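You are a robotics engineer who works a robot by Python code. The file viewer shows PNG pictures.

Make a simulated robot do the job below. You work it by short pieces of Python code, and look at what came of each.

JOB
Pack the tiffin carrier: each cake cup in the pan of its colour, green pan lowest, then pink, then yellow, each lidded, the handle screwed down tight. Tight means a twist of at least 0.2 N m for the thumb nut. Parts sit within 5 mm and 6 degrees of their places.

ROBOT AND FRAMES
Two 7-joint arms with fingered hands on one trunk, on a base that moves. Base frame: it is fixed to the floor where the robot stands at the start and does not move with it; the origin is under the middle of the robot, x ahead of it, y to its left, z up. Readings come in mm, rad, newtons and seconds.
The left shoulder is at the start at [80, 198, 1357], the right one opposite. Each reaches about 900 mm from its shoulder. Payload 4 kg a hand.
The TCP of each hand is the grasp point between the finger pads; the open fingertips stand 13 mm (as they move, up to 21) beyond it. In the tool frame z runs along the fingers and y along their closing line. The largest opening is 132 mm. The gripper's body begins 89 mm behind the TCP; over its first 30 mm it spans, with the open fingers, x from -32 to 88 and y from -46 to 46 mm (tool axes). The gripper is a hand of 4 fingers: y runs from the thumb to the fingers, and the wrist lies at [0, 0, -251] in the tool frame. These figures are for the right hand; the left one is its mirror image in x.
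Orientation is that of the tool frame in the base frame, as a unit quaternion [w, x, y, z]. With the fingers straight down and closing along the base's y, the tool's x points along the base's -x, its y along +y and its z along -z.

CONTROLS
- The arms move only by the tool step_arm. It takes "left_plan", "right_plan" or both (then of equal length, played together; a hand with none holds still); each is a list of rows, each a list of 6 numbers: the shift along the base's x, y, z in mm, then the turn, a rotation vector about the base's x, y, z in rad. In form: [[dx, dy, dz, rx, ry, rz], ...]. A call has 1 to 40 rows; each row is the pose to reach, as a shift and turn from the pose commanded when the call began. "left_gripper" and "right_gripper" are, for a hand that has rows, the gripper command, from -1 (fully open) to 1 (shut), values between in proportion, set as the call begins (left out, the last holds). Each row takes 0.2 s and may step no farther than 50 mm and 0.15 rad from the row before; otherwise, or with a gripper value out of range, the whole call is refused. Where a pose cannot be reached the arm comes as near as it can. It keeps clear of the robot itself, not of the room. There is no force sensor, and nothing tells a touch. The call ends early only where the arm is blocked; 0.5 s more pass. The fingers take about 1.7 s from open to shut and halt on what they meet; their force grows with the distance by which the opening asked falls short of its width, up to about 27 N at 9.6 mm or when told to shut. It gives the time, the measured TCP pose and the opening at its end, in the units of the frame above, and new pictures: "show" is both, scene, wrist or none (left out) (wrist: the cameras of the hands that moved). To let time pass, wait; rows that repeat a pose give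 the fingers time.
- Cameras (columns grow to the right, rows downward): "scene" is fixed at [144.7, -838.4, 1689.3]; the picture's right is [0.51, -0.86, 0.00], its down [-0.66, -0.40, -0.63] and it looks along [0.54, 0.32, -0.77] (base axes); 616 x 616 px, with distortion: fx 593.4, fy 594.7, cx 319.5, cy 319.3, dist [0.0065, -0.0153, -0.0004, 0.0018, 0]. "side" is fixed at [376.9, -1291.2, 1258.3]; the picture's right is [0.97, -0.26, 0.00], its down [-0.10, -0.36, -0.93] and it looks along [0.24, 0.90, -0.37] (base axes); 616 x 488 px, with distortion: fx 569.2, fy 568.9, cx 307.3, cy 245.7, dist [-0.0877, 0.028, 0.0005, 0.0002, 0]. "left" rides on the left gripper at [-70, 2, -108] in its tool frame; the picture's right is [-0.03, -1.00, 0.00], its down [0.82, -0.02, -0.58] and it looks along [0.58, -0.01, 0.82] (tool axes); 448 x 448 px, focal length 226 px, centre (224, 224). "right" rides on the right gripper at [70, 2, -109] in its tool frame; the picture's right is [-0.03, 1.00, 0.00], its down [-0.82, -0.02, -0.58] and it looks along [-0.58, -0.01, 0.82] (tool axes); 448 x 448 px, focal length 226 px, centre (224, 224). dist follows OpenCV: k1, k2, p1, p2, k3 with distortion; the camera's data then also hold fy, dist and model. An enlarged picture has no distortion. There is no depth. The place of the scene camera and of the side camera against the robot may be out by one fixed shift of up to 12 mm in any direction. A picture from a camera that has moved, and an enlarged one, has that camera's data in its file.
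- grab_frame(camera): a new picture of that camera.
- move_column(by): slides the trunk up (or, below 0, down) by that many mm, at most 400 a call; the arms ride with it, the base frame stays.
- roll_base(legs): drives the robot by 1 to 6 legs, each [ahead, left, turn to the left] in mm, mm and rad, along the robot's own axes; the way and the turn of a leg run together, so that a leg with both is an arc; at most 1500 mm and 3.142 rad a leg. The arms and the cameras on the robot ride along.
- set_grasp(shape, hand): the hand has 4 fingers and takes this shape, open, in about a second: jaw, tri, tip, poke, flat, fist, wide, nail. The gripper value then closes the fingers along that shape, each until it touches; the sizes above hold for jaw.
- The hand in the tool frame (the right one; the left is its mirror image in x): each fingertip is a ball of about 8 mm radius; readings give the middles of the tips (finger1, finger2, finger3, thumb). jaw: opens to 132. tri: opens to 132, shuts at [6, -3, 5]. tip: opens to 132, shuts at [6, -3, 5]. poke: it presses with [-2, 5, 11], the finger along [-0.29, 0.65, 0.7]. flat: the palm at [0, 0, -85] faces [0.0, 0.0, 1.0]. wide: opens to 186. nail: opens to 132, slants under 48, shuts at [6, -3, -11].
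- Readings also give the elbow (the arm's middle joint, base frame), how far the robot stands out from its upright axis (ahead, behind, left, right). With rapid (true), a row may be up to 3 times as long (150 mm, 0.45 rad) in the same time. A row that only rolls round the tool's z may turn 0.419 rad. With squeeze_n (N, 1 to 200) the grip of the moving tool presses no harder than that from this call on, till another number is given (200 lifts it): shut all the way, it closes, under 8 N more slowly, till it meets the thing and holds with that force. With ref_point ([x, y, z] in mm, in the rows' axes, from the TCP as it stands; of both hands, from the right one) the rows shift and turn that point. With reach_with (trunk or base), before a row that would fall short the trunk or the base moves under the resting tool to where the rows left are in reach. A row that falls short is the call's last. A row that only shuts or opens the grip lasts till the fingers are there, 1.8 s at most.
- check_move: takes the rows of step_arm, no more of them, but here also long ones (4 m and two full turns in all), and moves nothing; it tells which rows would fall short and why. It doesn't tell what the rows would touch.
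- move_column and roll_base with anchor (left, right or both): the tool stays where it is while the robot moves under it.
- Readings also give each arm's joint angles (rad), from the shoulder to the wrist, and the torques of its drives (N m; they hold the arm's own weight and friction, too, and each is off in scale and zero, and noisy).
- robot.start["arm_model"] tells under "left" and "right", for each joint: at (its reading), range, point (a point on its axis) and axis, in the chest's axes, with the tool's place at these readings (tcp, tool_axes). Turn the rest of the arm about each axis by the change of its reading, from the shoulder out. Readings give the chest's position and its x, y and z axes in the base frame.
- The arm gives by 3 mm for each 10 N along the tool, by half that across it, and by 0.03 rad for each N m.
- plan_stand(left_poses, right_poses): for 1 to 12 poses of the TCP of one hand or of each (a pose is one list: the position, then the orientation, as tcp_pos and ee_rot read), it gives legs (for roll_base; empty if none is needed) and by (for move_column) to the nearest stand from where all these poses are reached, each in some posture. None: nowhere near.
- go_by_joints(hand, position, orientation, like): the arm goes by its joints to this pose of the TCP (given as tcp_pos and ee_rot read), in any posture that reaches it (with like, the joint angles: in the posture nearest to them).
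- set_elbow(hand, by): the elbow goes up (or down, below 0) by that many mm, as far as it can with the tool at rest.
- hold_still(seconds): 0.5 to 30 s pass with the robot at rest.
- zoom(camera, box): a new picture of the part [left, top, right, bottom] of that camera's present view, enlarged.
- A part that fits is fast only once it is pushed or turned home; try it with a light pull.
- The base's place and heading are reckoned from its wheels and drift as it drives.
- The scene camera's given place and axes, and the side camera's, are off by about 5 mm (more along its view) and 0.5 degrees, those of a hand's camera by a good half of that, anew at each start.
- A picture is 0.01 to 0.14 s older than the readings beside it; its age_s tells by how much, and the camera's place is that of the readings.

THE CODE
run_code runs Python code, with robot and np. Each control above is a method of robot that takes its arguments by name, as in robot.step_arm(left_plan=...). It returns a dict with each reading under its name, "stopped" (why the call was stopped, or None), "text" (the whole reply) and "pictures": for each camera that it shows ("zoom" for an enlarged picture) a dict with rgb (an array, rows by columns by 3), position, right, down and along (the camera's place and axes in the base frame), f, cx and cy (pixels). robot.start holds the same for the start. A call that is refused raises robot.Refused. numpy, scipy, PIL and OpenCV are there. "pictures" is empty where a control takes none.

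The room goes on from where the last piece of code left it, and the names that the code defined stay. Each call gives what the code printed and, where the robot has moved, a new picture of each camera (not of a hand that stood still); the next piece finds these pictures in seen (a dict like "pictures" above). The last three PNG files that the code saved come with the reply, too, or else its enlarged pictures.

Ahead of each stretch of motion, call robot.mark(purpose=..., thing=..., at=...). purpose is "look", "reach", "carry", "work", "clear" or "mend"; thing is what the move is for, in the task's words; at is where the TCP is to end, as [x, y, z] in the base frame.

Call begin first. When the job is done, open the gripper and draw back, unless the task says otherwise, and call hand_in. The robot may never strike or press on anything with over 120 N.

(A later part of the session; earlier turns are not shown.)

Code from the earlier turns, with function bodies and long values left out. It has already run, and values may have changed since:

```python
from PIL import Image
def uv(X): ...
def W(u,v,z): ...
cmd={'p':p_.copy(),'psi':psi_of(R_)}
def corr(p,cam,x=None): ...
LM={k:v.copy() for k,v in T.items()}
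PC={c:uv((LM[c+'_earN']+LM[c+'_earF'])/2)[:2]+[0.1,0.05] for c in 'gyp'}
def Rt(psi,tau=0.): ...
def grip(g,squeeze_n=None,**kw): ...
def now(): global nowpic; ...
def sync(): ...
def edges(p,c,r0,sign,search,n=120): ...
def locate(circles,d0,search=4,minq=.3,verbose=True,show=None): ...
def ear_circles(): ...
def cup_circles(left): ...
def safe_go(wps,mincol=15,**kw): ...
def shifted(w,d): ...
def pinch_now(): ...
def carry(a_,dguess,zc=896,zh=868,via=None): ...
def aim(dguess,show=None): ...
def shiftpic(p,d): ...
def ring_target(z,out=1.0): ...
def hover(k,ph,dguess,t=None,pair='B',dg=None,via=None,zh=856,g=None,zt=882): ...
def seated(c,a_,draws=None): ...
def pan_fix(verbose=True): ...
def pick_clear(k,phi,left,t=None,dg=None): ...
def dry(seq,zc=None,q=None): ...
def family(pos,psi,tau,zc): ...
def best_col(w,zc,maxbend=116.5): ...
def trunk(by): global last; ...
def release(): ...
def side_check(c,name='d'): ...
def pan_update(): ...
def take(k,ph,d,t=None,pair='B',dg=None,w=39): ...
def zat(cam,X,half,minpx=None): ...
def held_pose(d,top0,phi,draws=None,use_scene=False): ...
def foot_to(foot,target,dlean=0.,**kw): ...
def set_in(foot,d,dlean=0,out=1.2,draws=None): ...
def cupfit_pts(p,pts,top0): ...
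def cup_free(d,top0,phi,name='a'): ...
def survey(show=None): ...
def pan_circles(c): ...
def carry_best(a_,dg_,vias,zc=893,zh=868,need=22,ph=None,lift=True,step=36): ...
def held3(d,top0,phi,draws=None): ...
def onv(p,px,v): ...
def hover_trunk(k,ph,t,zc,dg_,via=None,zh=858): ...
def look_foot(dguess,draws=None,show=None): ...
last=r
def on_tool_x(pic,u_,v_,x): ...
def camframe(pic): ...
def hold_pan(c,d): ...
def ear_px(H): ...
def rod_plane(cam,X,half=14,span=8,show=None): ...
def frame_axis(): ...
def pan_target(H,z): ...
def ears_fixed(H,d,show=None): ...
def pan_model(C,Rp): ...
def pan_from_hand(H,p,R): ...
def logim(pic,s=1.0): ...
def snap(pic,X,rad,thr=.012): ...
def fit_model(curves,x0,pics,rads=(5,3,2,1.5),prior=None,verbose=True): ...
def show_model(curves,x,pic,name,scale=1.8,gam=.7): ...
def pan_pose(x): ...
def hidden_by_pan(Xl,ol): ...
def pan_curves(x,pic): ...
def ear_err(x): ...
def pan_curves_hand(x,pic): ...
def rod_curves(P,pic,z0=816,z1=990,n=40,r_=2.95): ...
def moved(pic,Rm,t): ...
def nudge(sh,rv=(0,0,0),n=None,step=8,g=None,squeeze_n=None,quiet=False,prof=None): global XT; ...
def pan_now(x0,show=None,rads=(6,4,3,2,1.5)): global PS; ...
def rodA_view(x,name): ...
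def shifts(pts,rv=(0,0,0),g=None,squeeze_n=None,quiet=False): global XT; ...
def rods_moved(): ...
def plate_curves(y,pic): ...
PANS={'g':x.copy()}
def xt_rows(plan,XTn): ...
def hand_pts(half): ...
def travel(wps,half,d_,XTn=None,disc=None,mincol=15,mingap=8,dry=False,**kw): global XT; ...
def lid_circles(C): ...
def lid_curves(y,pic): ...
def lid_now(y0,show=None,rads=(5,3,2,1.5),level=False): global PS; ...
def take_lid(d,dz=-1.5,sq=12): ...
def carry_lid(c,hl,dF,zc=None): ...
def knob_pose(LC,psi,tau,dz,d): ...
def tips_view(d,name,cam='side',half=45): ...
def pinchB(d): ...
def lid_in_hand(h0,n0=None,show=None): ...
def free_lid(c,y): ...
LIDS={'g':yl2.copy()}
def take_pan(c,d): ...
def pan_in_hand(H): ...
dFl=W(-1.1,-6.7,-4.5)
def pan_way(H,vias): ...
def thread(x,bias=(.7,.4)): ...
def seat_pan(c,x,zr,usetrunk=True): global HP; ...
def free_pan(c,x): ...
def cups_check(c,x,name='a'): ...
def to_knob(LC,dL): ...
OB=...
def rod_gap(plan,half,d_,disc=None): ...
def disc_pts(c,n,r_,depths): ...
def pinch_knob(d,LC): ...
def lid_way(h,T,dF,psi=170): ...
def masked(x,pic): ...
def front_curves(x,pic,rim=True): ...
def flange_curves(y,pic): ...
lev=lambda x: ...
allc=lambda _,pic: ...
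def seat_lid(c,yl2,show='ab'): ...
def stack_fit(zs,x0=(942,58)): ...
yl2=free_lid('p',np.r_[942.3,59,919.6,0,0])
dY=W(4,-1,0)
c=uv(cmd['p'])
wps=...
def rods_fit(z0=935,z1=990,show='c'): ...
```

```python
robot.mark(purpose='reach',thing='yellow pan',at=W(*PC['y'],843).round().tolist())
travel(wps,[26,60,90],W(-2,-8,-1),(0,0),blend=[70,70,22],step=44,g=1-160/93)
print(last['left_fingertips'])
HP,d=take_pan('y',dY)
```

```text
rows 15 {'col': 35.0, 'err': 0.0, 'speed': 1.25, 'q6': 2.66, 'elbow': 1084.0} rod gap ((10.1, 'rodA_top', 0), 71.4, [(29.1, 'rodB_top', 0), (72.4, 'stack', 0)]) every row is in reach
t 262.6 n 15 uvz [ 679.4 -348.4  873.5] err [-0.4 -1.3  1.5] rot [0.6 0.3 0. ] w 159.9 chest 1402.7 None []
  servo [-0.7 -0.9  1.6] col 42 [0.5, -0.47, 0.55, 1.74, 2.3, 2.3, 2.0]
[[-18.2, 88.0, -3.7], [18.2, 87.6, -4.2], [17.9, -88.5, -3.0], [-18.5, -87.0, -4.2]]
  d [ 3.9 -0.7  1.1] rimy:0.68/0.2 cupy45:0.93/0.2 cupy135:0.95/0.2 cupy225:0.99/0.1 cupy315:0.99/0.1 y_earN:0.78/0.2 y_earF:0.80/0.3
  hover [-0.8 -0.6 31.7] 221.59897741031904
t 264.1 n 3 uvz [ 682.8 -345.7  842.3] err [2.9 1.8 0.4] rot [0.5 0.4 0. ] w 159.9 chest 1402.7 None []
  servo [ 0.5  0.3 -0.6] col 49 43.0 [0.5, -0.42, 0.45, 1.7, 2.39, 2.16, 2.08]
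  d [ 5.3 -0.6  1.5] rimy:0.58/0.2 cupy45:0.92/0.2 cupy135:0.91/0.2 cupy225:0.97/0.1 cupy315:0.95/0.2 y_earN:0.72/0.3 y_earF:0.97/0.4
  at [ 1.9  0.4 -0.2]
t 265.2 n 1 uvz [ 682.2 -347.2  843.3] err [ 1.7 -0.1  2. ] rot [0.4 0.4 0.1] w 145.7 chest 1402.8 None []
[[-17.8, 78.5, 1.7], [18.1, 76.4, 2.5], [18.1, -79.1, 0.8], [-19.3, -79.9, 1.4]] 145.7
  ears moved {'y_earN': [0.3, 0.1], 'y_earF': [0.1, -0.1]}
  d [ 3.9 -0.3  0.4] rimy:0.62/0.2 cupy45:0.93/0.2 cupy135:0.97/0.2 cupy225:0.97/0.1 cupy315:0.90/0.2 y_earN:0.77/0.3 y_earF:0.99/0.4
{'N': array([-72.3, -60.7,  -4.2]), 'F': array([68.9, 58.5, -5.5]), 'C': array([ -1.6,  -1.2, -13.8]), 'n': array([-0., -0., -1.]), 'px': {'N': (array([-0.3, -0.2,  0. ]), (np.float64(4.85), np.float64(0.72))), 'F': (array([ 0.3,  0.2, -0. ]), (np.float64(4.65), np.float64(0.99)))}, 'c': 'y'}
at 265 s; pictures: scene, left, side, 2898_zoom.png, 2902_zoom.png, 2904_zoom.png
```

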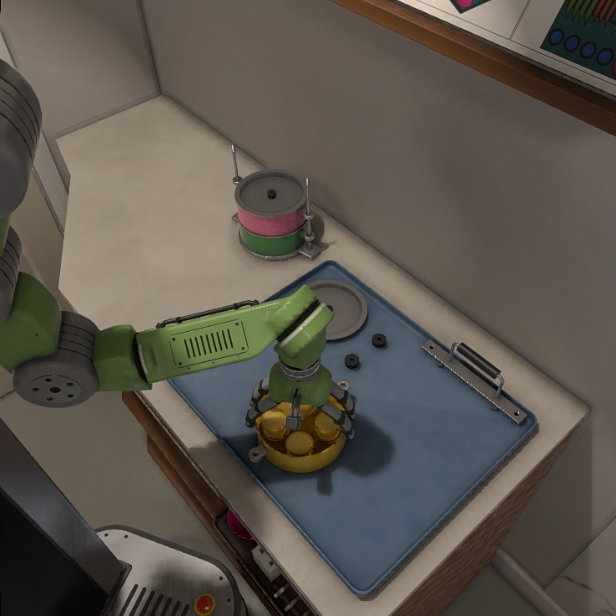

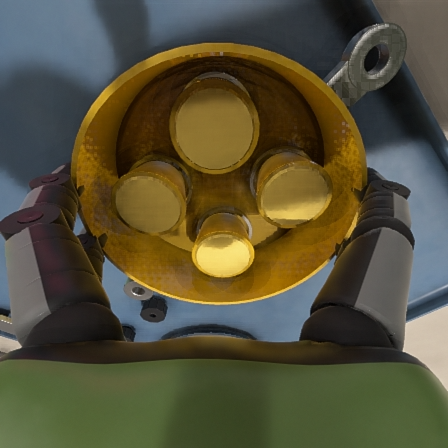

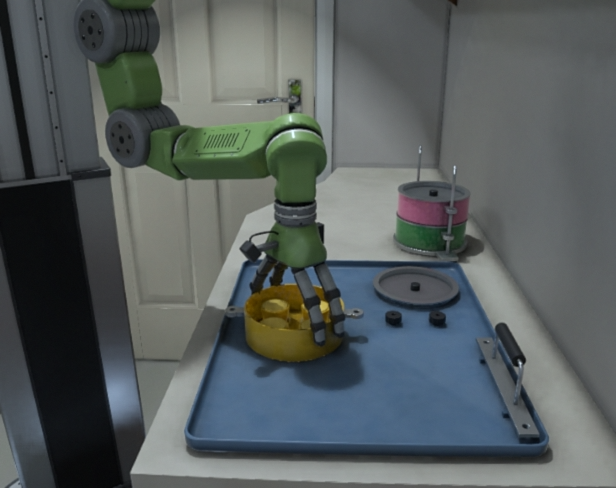

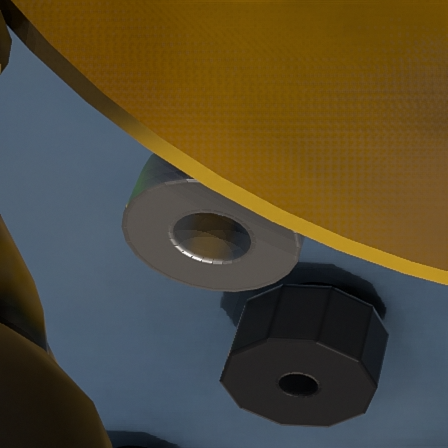

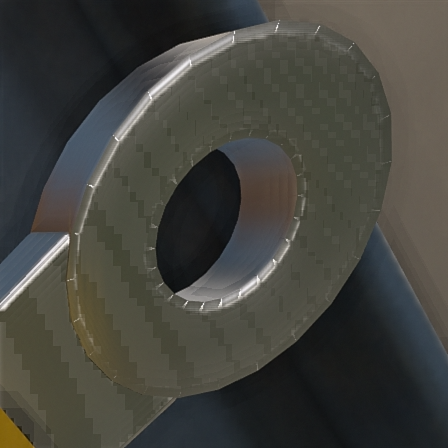

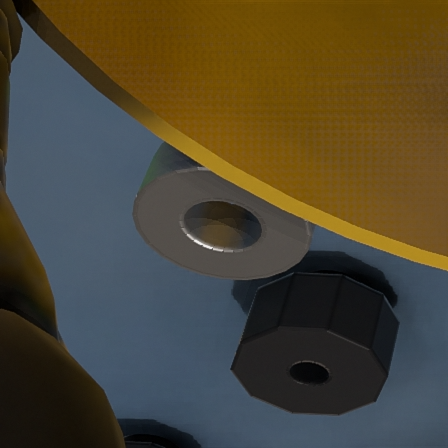

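```python
robot.mark(purpose='carry',thing='yellow pan',at=W(941.8,58.2,957).round().tolist())
r=safe_go([(cmd['p']+[0,0,14],cmd['psi'],0)],slow_start=(10,6));print(r['left_fingertips'])
HP,ch=pan_in_hand(HP)
if abs(ch[:3]).max()>1.5: raise RuntimeError('slip')
def pan_way(H,vias):
    Pt,psiF=pan_target(H,0);Pt[2]=1017+H['C'][2];Pt=Pt-dFl-W(1.0,1.0,0);t=uv(Pt);c=uv(cmd['p']);ps=cmd['psi']
    a=np.radians(frame_axis()+90);out=W(np.cos(a),np.sin(a),0)
    return [(W(c[0]+8,c[1]+8,885),ps,0)]+[(W(*v[:3]),ps+(psiF-ps)*v[3],0) for v in vias]+[(Pt+out*115+[0,0,11],psiF,0),(Pt+out*18+[0,0,8],psiF,0),(Pt,psiF,0)]
wps=pan_way(HP,[(770,-250,935,.3),(790,-60,1005,.85)])
load=np.r_[disc_pts(HP['C'],HP['n'],(74,74),(0,51)),disc_pts(HP['N'],HP['n'],(11,11),(0,8)),disc_pts(HP['F'],HP['n'],(11,11),(0,8))]
kw=dict(disc=load,step=40,blend=[20,70,60,35,10],slow_end=(25,9))
travel(wps,78,dFl,(.6,-.4),dry=True,**kw)
```

```text
t 266.2 n 3 uvz [ 682.6 -347.5  855.7] err [ 0.6 -0.  -1.6] rot [0.4 0.4 0. ] w 135.9 chest 1402.7 None []
  servo [-0.5  0.2 -1.4] col 47 45.0 [0.5, -0.44, 0.49, 1.72, 2.35, 2.22, 2.04]
[[-18.4, 77.0, 2.4], [18.6, 76.2, 3.3], [17.9, -79.4, 0.9], [-20.3, -79.3, 0.8]]
  fit n 566 inl 0.66
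  in hand, change [0.24, -0.01, 0.01, -0.13, -0.06, -0.06]
  rows 19 {'col': 33.0, 'err': 0.0, 'speed': 1.38, 'q6': 2.55, 'elbow': 1087.0} rod gap ((7.0, 'rodA_top', 18), 54.2, [(8.3, 'rodB_top', 18), (45.1, 'stack', 18)]) every row is in reach
at 266 s; pictures: scene, left, side, 2911_zoom.png, 2912_zoom.png, 2913_zoom.png
```

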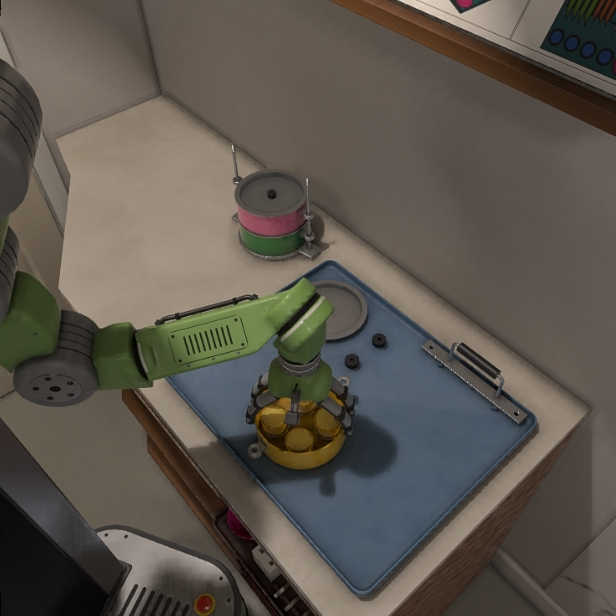

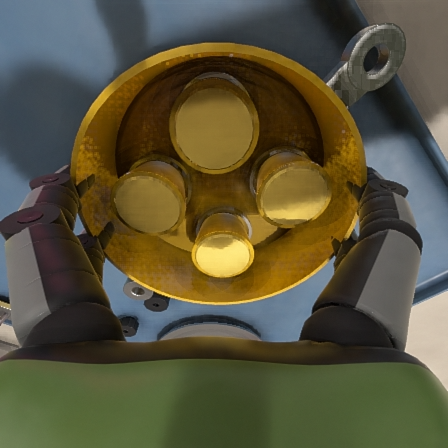

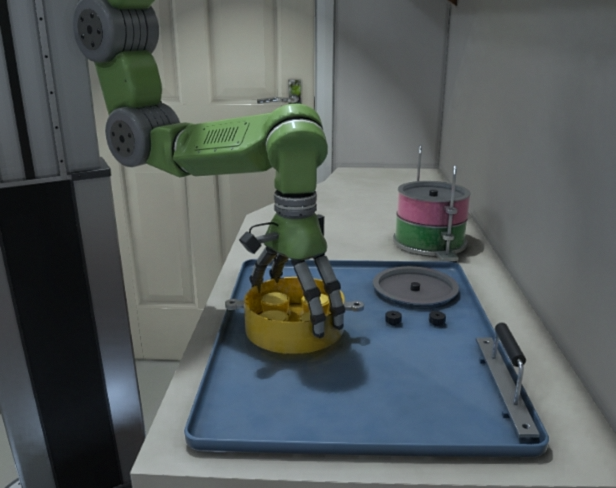

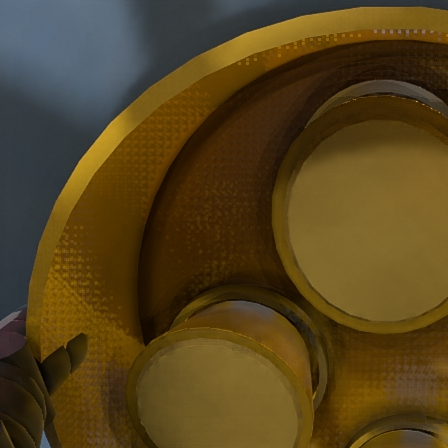

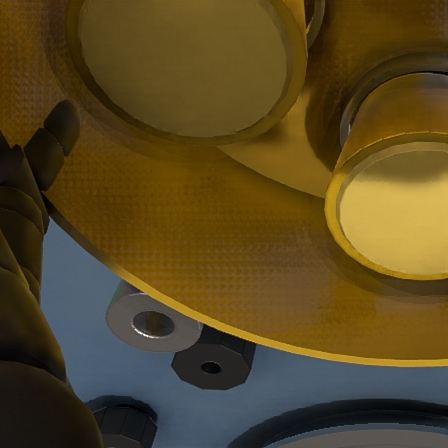

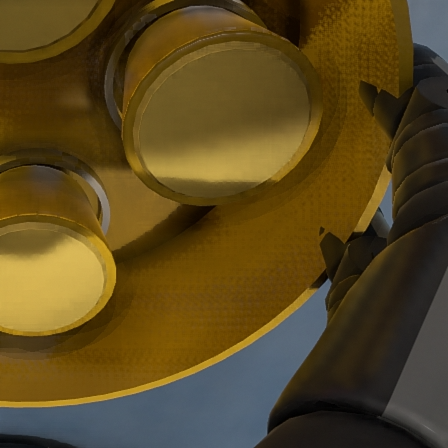

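```python
kw['step']=35
travel(wps,78,dFl,(.6,-.4),mingap=5,**kw);print(last['left_fingertips'])
HP,ch=pan_in_hand(HP)
p,R=now();C,Rp=pan_from_hand(HP,p+dFl,R)
x=pan_now(np.r_[uv(C),frame_axis(),0,0],'ab',rads=(9,6,4,3,2,1.5));rodA_view(x,'c')
```

```text
rows 21 {'col': 33.0, 'err': 0.0, 'speed': 1.2, 'q6': 2.55, 'elbow': 1087.0} rod gap ((7.0, 'rodA_top', 20), 54.2, [(8.3, 'rodB_top', 20), (45.1, 'stack', 20)]) every row is in reach
t 271.7 n 21 uvz [ 943.9   60.2 1006.7] err [ 1.3 -2.1 -0.9] rot [ 1.  -0.5  0.1] w 135.5 chest 1409.9 None []
  servo [-0.6  1.6 -1.5] col 147 [1.53, 0.52, 0.67, 0.57, 2.37, 2.18, -0.31]
[[-18.4, 77.0, 2.4], [17.9, 75.6, 2.3], [17.9, -79.4, 0.9], [-18.7, -80.6, 0.8]]
  fit n 564 inl 0.68
  in hand, change [0.39, 0.05, -0.53, -0.2, 0.01, 0.06]
  fit n 769 inl 0.66
  pan [940.81, 56.95, 1017.63, 103.55, -0.4, 0.16] ears less rods [[-0.6, -0.9, 5.8], [-1.4, -1.9, 6.9]]
at 272 s; pictures: scene, left, side, a.png, b.png, c.png
```

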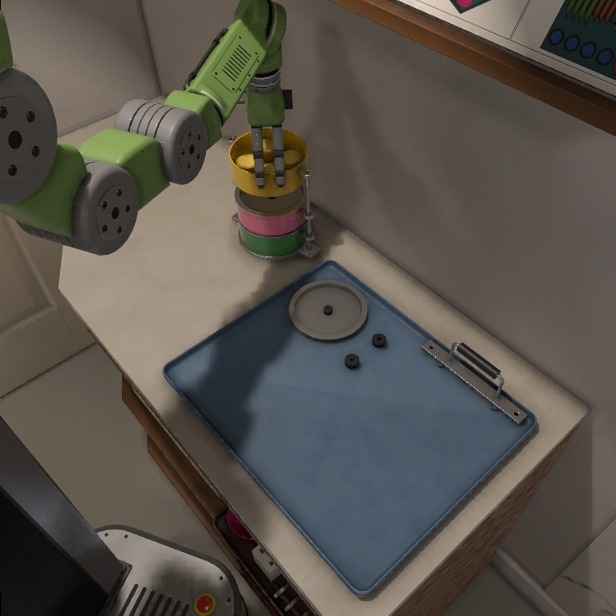

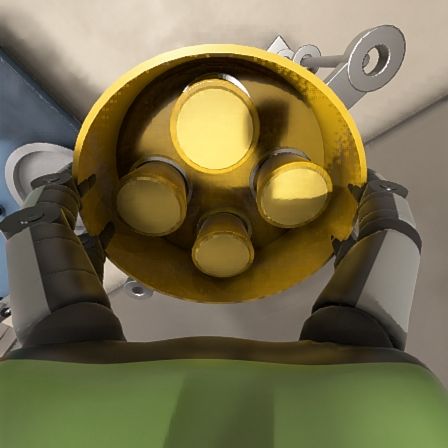

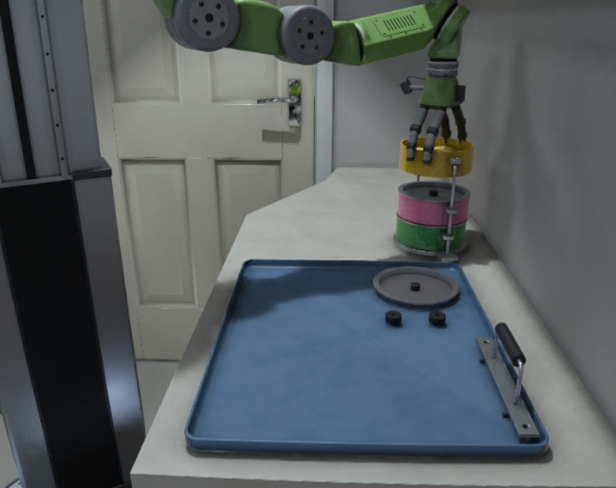

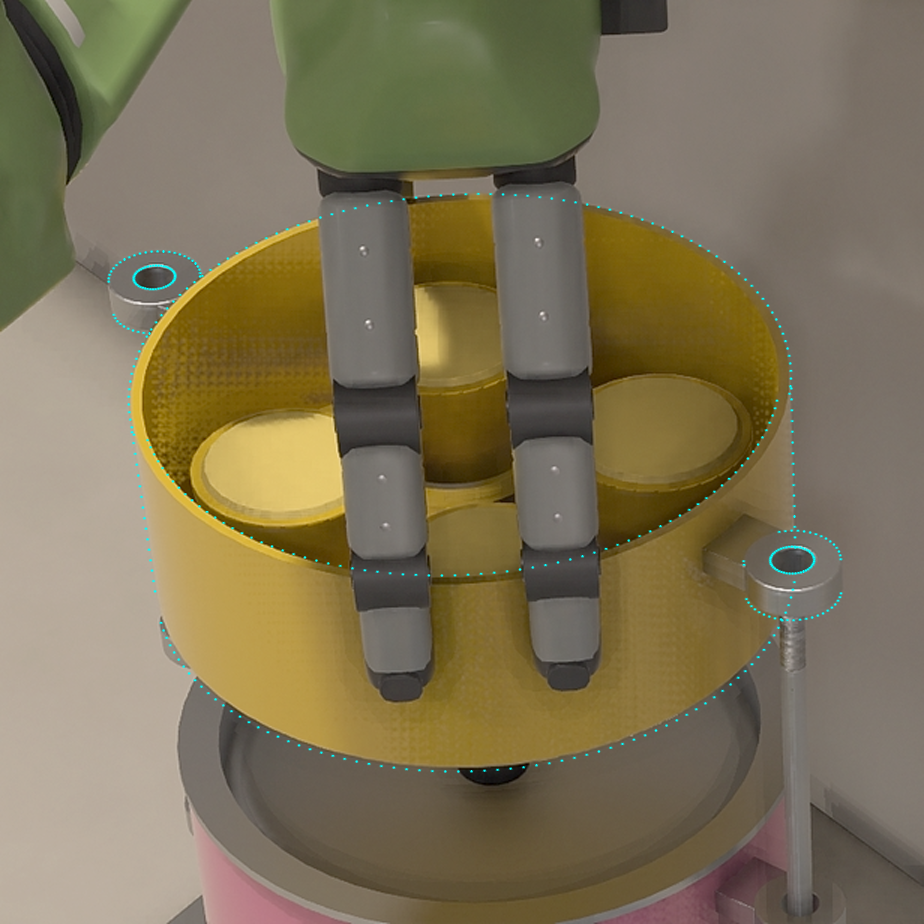

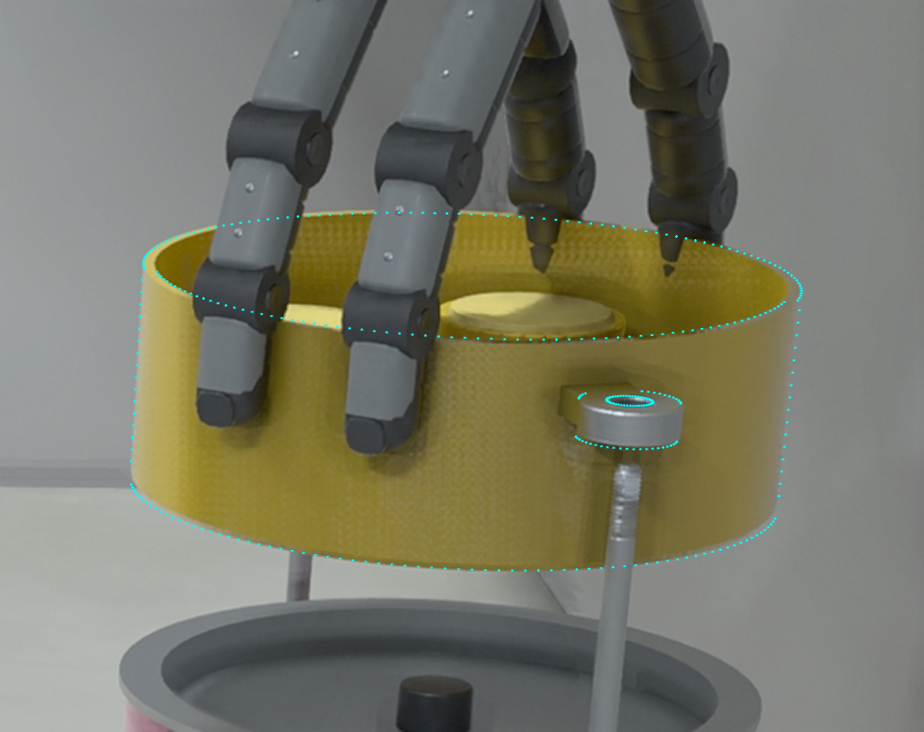

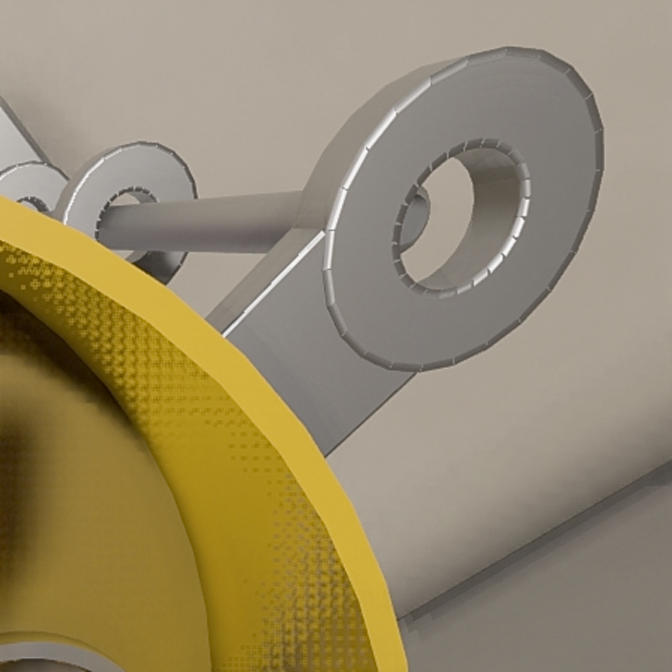

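```python
x=thread(x,bias=(0,0));HP,ch=pan_in_hand(HP)
```

```text
t 273.2 n 5 uvz [944.1  62.7 991.9] err [ 1.1 -2.5  3.1] rot [ 1.  -0.5 -0.2] w 135.9 chest 1409.9 None []
  servo [-0.1 -2.3  1.3] [0.72, 18.9, 13.6, 8.21, -0.18, 0.15, 0.01]
  fit n 762 inl 0.63
  pan [941.58, 58.48, 1001.26, 103.53, -0.48, 0.07] ears less rods [[0.2, 0.7, -10.8], [-0.7, -0.4, -9.3]]
  fit n 566 inl 0.74
  in hand, change [0.05, 0.03, -0.11, 0.13, -0.1, -0.05]
at 273 s; pictures: scene, left, side, a.png, b.png, c.png
```

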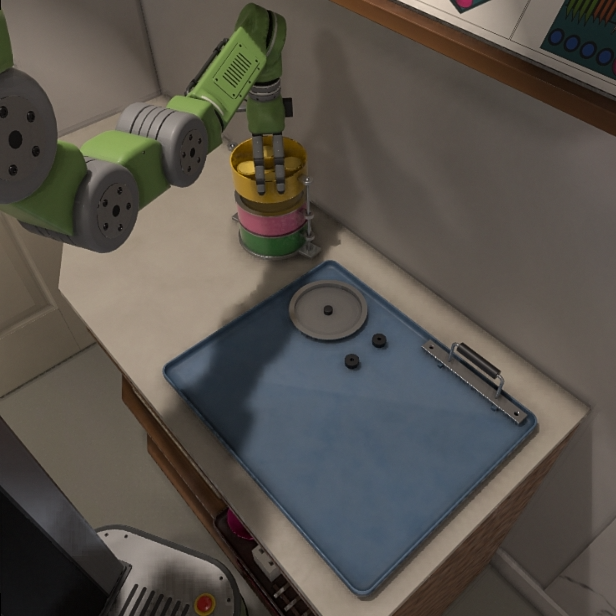

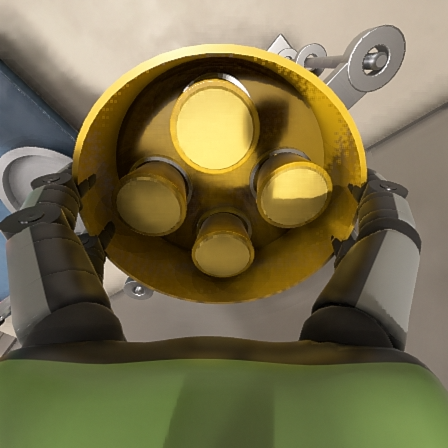

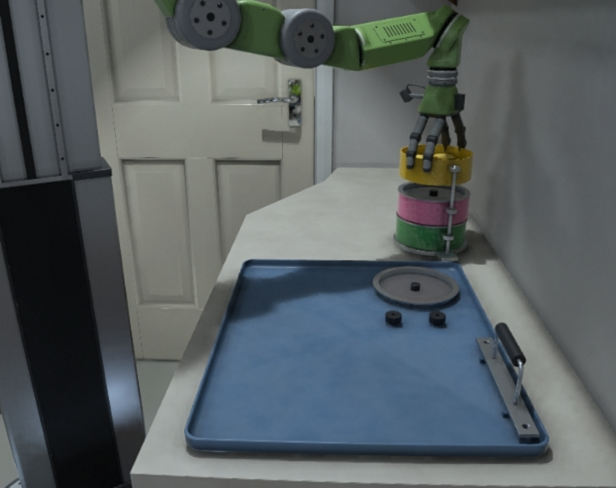

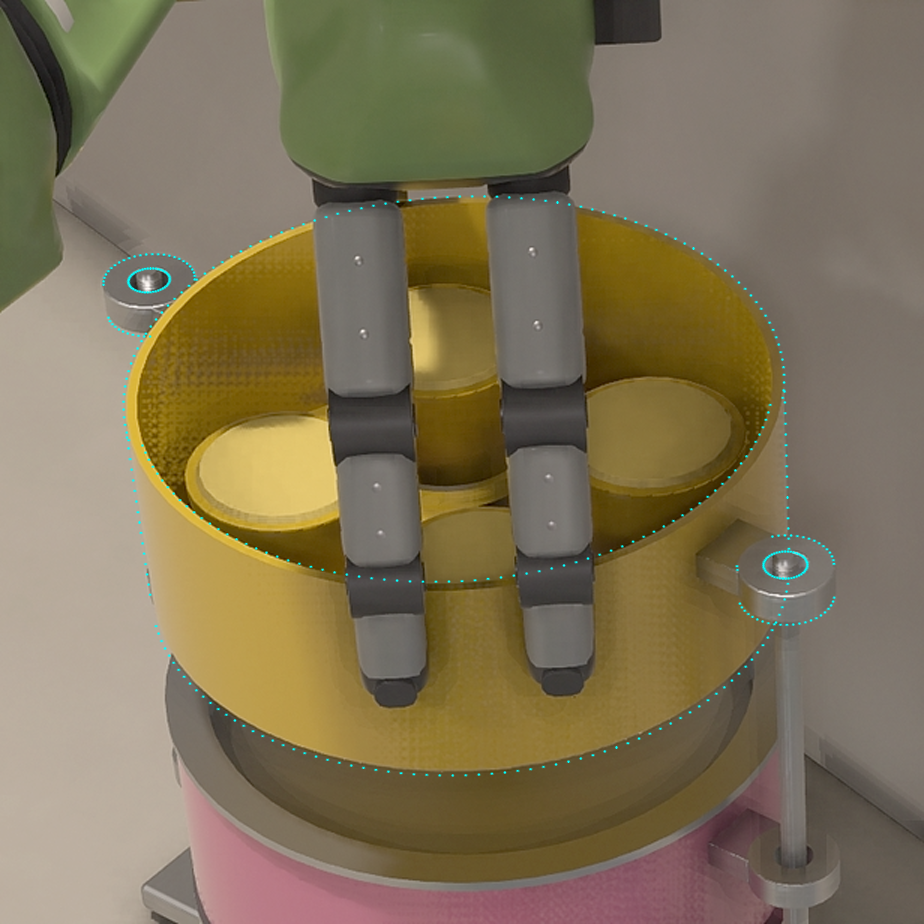

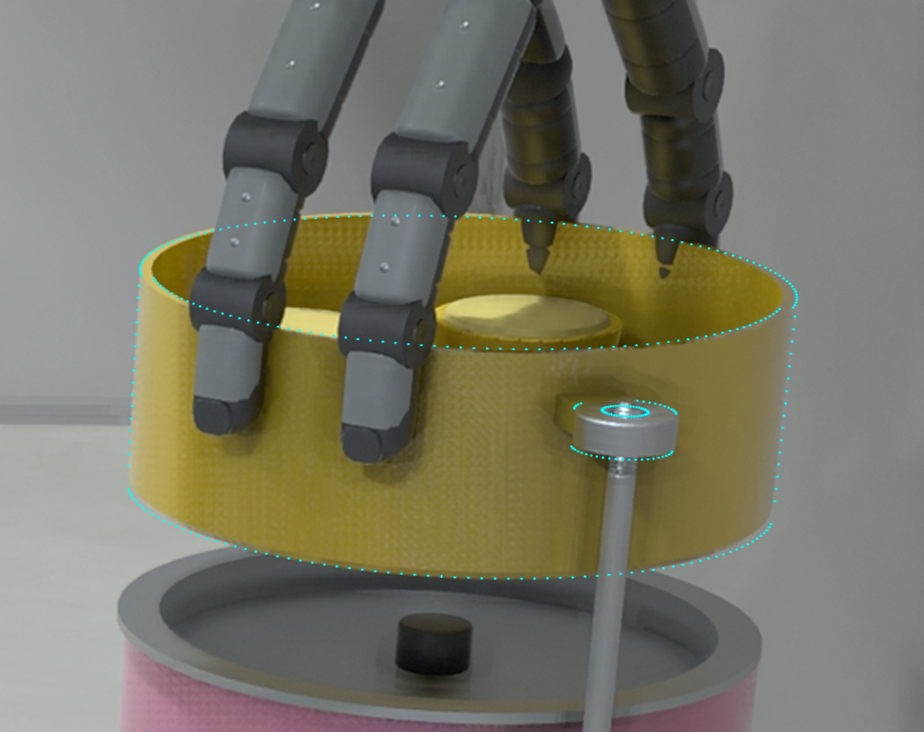

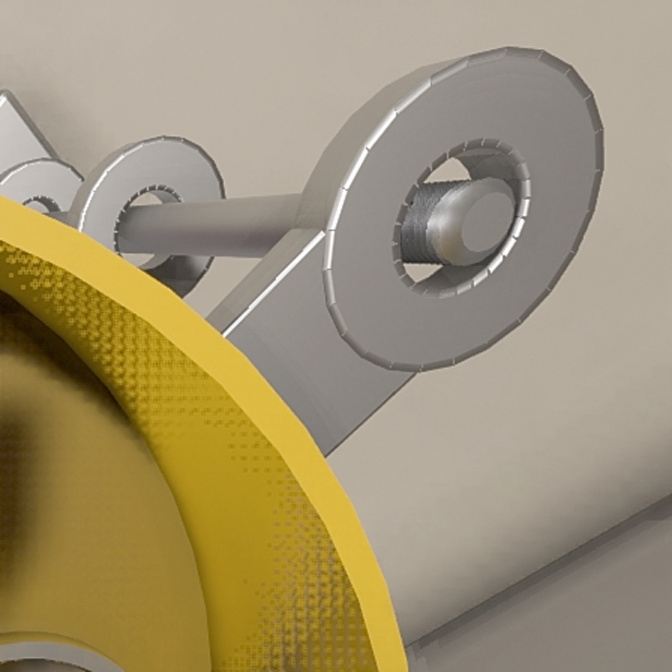

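```python
zr=970.7;s=np.array([942.0,58.4])-x[:2];dz=zr-x[2]-.9
shifts([(s[0],s[1],dz*f) for f in (.2,.48,.72,.87,.96,1)])
x=pan_now(np.r_[942,58.4,zr,frame_axis(),-.3,.3],'ab',rads=(4,3,2,1.5));HP,ch=pan_in_hand(HP)
if abs(x[2]-zr)<1.0:
    x=free_pan('y',x);cups_check('y',x,'c')
```

```text
t 274.5 n 6 uvz [944.3  64.1 959.9] err [0.9 1.3 1.2] rot [ 1.  -0.5 -0.2] w 135.9 chest 1409.9 None []
  servo [1.  2.5 1.1] [0.96, 18.58, 12.14, 7.22, -0.04, -0.14, 0.1]
  fit n 773 inl 0.69
  pan [942.7, 58.4, 970.84, 103.58, -0.38, -0.02] ears less rods [[1.3, 0.6, -41.1], [0.6, -0.5, -39.9]]
  fit n 554 inl 0.71
  in hand, change [-0.07, -0.03, 0.04, -0.1, -0.03, 0.01]
t 276.0 n 1 uvz [945.1  62.6 959.8] err [ 0.8 -2.8  0.1] rot [ 0.9 -0.7  0.2] w 160.1 chest 1410.2 None []
[[-17.8, 88.9, -3.9], [18.9, 89.1, -3.8], [17.7, -90.7, -5.4], [-19.0, -88.4, -3.7]]
  fit n 768 inl 0.66
  pan [942.8, 58.79, 970.52, 103.58, -0.54, -0.1] ears less rods [[1.4, 0.9, -41.7], [0.7, -0.1, -39.9]]
  fit n 551 inl 0.75
  in hand, change [0.57, 0.34, 0.95, -0.37, -0.3, 0.25]
  cup 45 (array([-0.5,  1.1]), np.float64(19.58), np.float64(0.62)) was [-1.4  0.6]
  cup 135 (array([ 1.4, -0.3]), np.float64(18.71), np.float64(0.88)) was [ 1.2 -0.2]
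  cup 225 (array([-1.4, -1.1]), np.float64(18.65), np.float64(1.0)) was [-1.4 -1.4]
  cup 315 (array([-0.6,  0.5]), np.float64(18.67), np.float64(0.92)) was [-0.1  0.8]
at 276 s; pictures: scene, left, side, a.png, b.png, c.png
```

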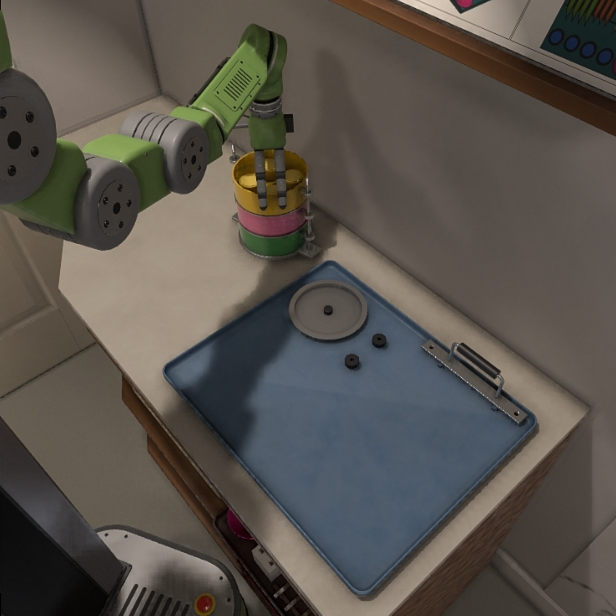

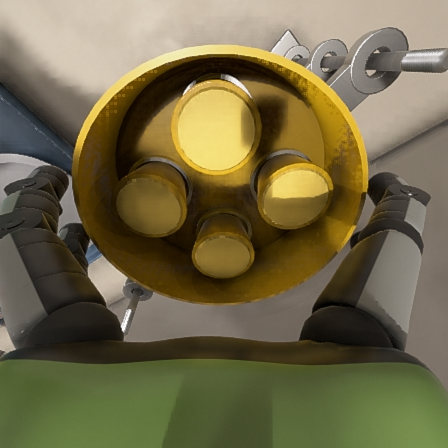

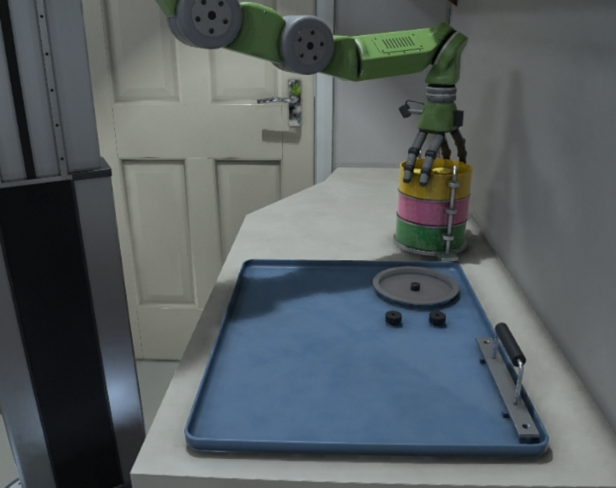

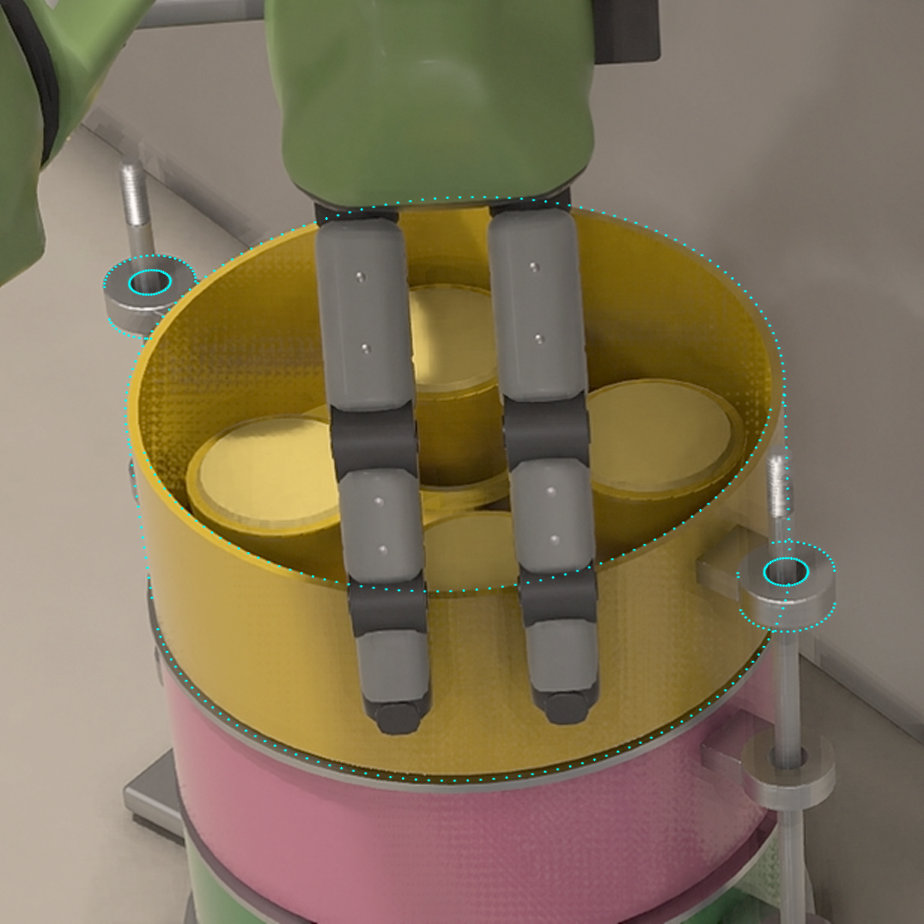

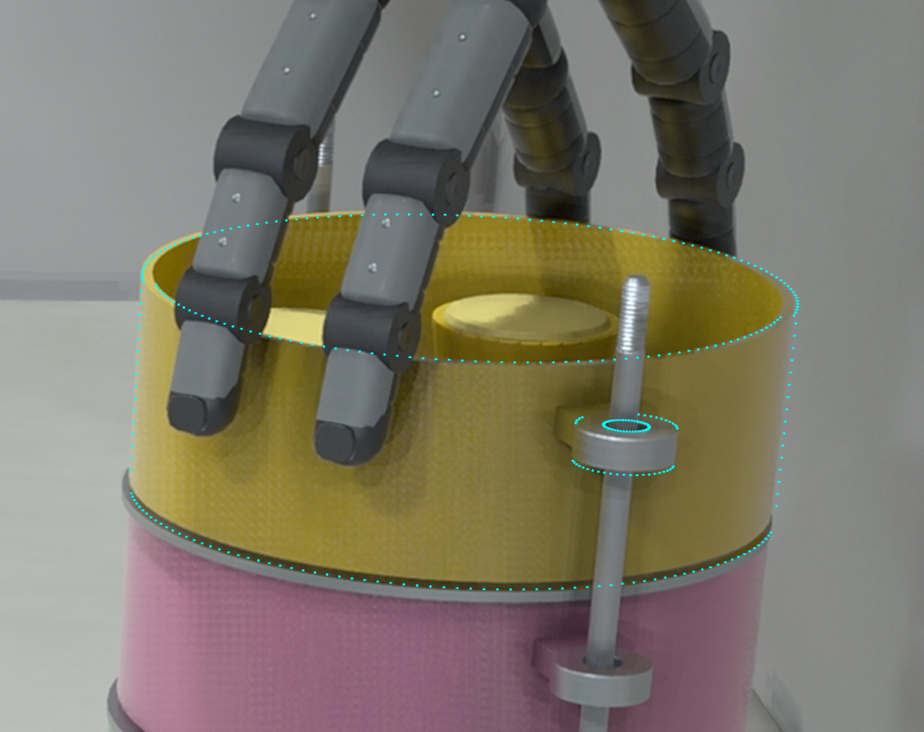

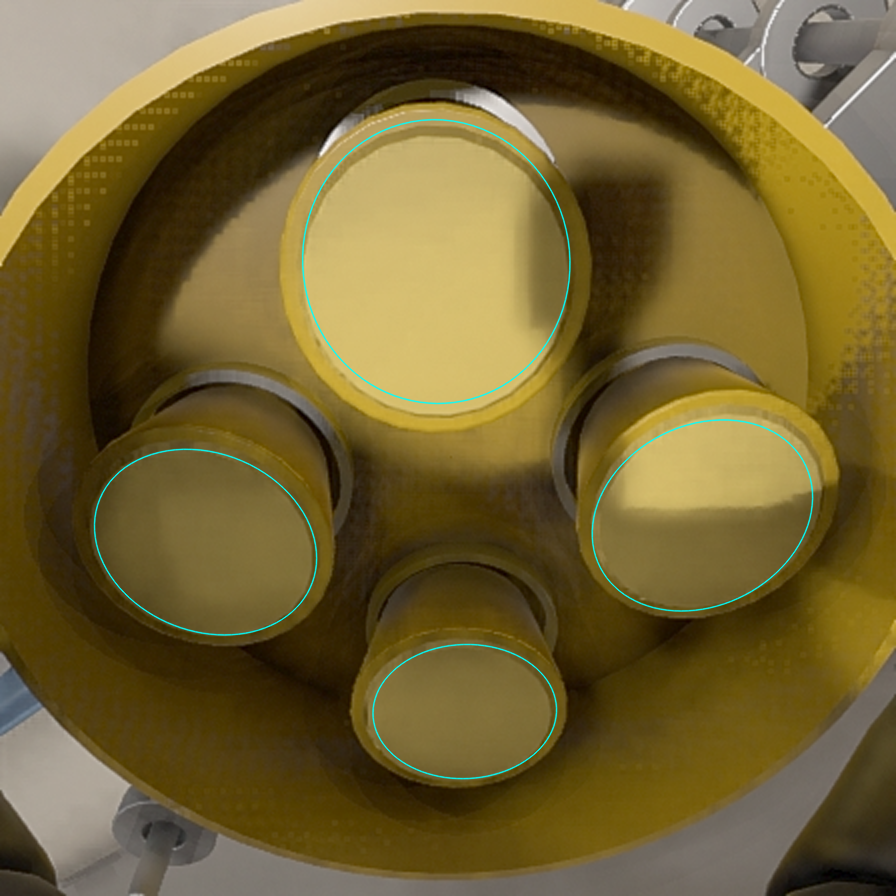

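```python
OB['stack'][2]=971;SKIP={'lids'}
for k in ('yellow','yN','yF'): OB.pop(k)
yl=lid_now(np.r_[883.4,-184,819.9,0,0],level=True,rads=(7,5,3,2,1.5));LC=W(*yl[:3]);dL=W(0,-4.6,.8)
safe_go([(cmd['p']+[0,0,62],cmd['psi'],0)])
w=knob_pose(LC,170,5,11,dL);c=uv(cmd['p'])
robot.mark(purpose='reach',thing='lid',at=knob_pose(LC,170,5,-2.6,0)[0].round().tolist())
wps=[(W(870,-125,c[2]),160,3),(w[0]+W(0,4,45),170,5),w]
travel(wps,[26,60,90],W(-1,-6.5,-3),(0,0),g=1-36/93,blend=[55,25])
d,good=locate(lid_circles(LC),dL);print(uv(pinchB(d)-LC),last['left_fingertips'])
```

```text
fit n 588 inl 0.79
  lid [883.55, -184.09, 819.66, -0.12, 0.14]
t 277.3 n 4 uvz [ 945.3   63.6 1021.9] err [ 1.7 -1.2  1.5] rot [ 0.9 -0.7  0.2] w 160.7 chest 1410.2 None []
  servo [ 0.8 -0.3  0.2] col 149 150.0 [1.53, 0.54, 0.68, 0.57, 2.35, 2.22, -0.32]
  rows 12 {'col': 90.0, 'err': 0.0, 'speed': 0.88, 'q6': 2.59, 'elbow': 1126.0} rod gap ((16.4, 'nut2', 11), 50.1, [(23.0, 'rodB_top', 3), (24.0, 'nut1', 11)]) every row is in reach
t 280.2 n 12 uvz [ 865.8 -178.7  837.3] err [-0.7 -2.2  1.3] rot [ 0.6  0.2 -0.2] w 36.1 chest 1410.6 None []
  servo [-1.4 -0.7 -0. ] col 113 [1.09, 0.1, 0.48, 1.0, 2.42, 2.05, 0.65]
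  d [ 0.6 -4.5  1.7] flange:0.77/0.1 dish:0.70/0.1 knob:0.93/0.5
[-0.8 -0.5 11.2] [[-17.5, 24.9, 5.2], [18.2, 25.3, 4.9], [17.5, -24.7, 5.5], [-19.7, -25.7, 5.6]]
at 280 s; pictures: scene, left, side, 2991_zoom.png, 2993_zoom.png, 2995_zoom.png
```

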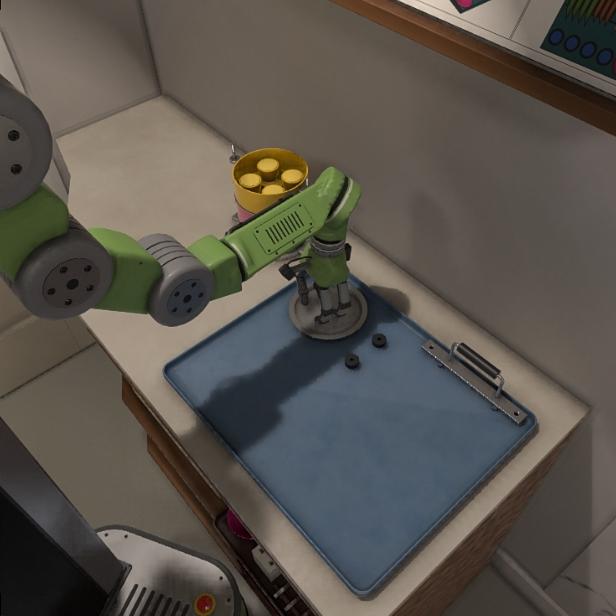

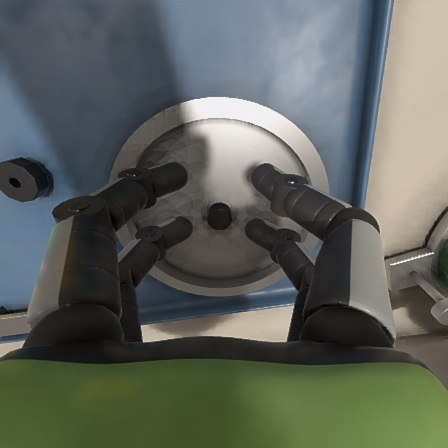

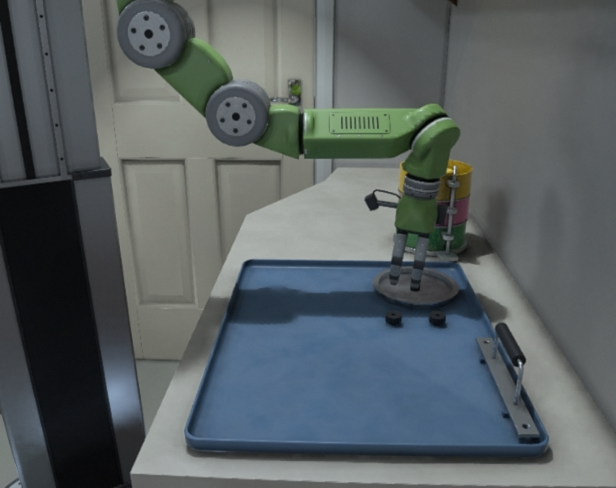

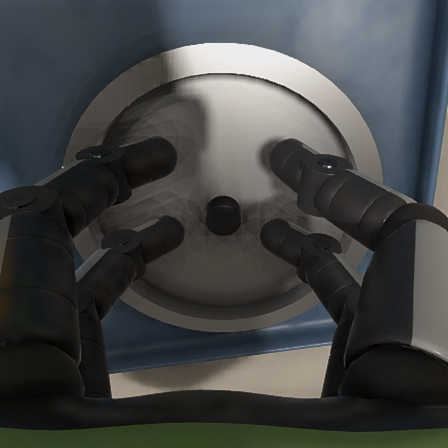

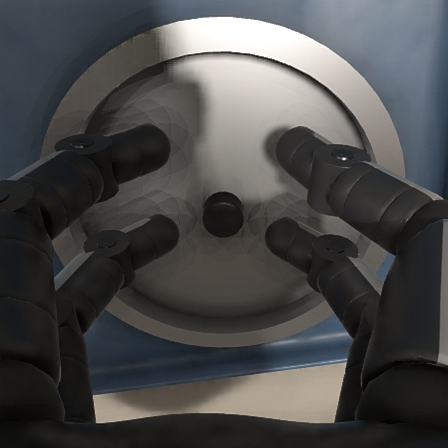

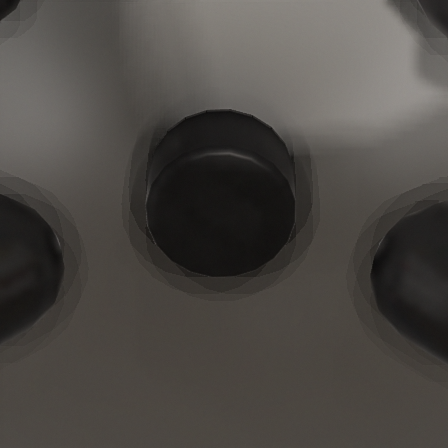

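```python
def pinch_knob(d,LC,bias=(-.7,0)):
    e=uv(pinchB(d)-LC);shifts([(-e[0]+bias[0],-e[1]+bias[1],-(e[2]+3.4)*f) for f in (.4,.72,.92,1)])
    d,good=locate(lid_circles(LC),d);e=uv(pinchB(d)-LC);print('  pinch less lid',e,last['left_fingertips'])
    if np.hypot(*e[:2])>1.8 or e[2]>-1.6: raise RuntimeError('off')
    r=grip(1,squeeze_n=22);sync();print(r['left_fingertips'])
    return (d,)+lid_in_hand(np.array([17.8,0,2.5]),show='c')
d,h1,n1=pinch_knob(d,LC)
robot.mark(purpose='carry',thing='lid',at=W(942,58,975).round().tolist())
r=shifts([(0,0,3),(0,0,7),(0,0,11)]);h2,n2=lid_in_hand(h1,n1)
T=W(942.4,58.6,972.7);dF=W(-2.2,-7.2,-1.5)
def lid_way(h,T,dF,psi=170):
    a=np.radians(frame_axis()+90);out=W(np.cos(a),np.sin(a),0)
    P=T+[0,0,18]-Rt(psi,5)@h-dF;c=uv(cmd['p']);t=uv(P)
    return [(W(c[0]-8,c[1]+3,c[2]+45),psi,5),(W(822,-105,t[2]+10),psi,5),(P+out*110+[0,0,14],psi,5),(P+out*18+[0,0,8],psi,5),(P,psi,5)]
wps=lid_way(h2,T,dF)
kw=dict(disc=disc_pts(h2,n2,(75,68),(0,13)),blend=[25,45,45,10],step=34,slow_end=(15,9))
travel(wps,14,W(-2,-7,-1),(.3,-.1),dry=True,**kw)
```

```text
t 281.2 n 4 uvz [ 867.5 -177.5  822.8] err [ 2.3 -0.9  1.5] rot [ 0.5 -0.  -0.3] w 36.5 chest 1410.9 None []
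  servo [0.4 1.9 1.3] [1.33, 10.65, 8.64, 6.01, -0.13, 0.01, 0.1]
  d [ 0.9 -6.1  1.5] flange:0.67/0.1 dish:0.70/0.1 knob:0.95/0.5
  pinch less lid [ 0.   0.3 -2.1] [[-17.5, 24.9, 5.2], [18.5, 25.6, 4.6], [17.7, -26.1, 5.2], [-19.7, -25.7, 5.6]]
t 283.1 n 1 uvz [ 867.9 -176.3  822.1] err [ 2.2 -1.6 -0.5] rot [ 0.6  0.  -0.2] w 3.3 chest 1410.8 None []
[[-18.2, 5.5, 3.8], [18.6, 14.8, 3.7], [18.0, -12.4, 5.2], [-18.9, -3.7, 3.8]]
  fit n 232 inl 0.91
  lid in hand [17.85, 1.05, 2.09] tilt [-5.05, -0.55]
t 284.1 n 3 uvz [ 867.4 -178.3  833. ] err [ 1.2 -1.4 -0.2] rot [ 0.6  0.  -0.3] w 4.2 chest 1409.6 None []
  servo [-0.2 -0.2 -1.7] [0.75, 12.22, 9.9, 6.62, -0.14, 0.19, 0.01]
  fit n 232 inl 0.94
  lid in hand [17.86, 1.03, 2.02] tilt [-4.76, -0.32]
  rows 16 {'col': 82.0, 'err': 0.0, 'speed': 0.9, 'q6': 2.67, 'elbow': 1121.0} rod gap ((6.7, 'stack', 15), 51.5, [(13.8, 'rodA_top', 15), (14.4, 'rodB_top', 15)]) every row is in reach
at 284 s; pictures: scene, left, side, c.png
```

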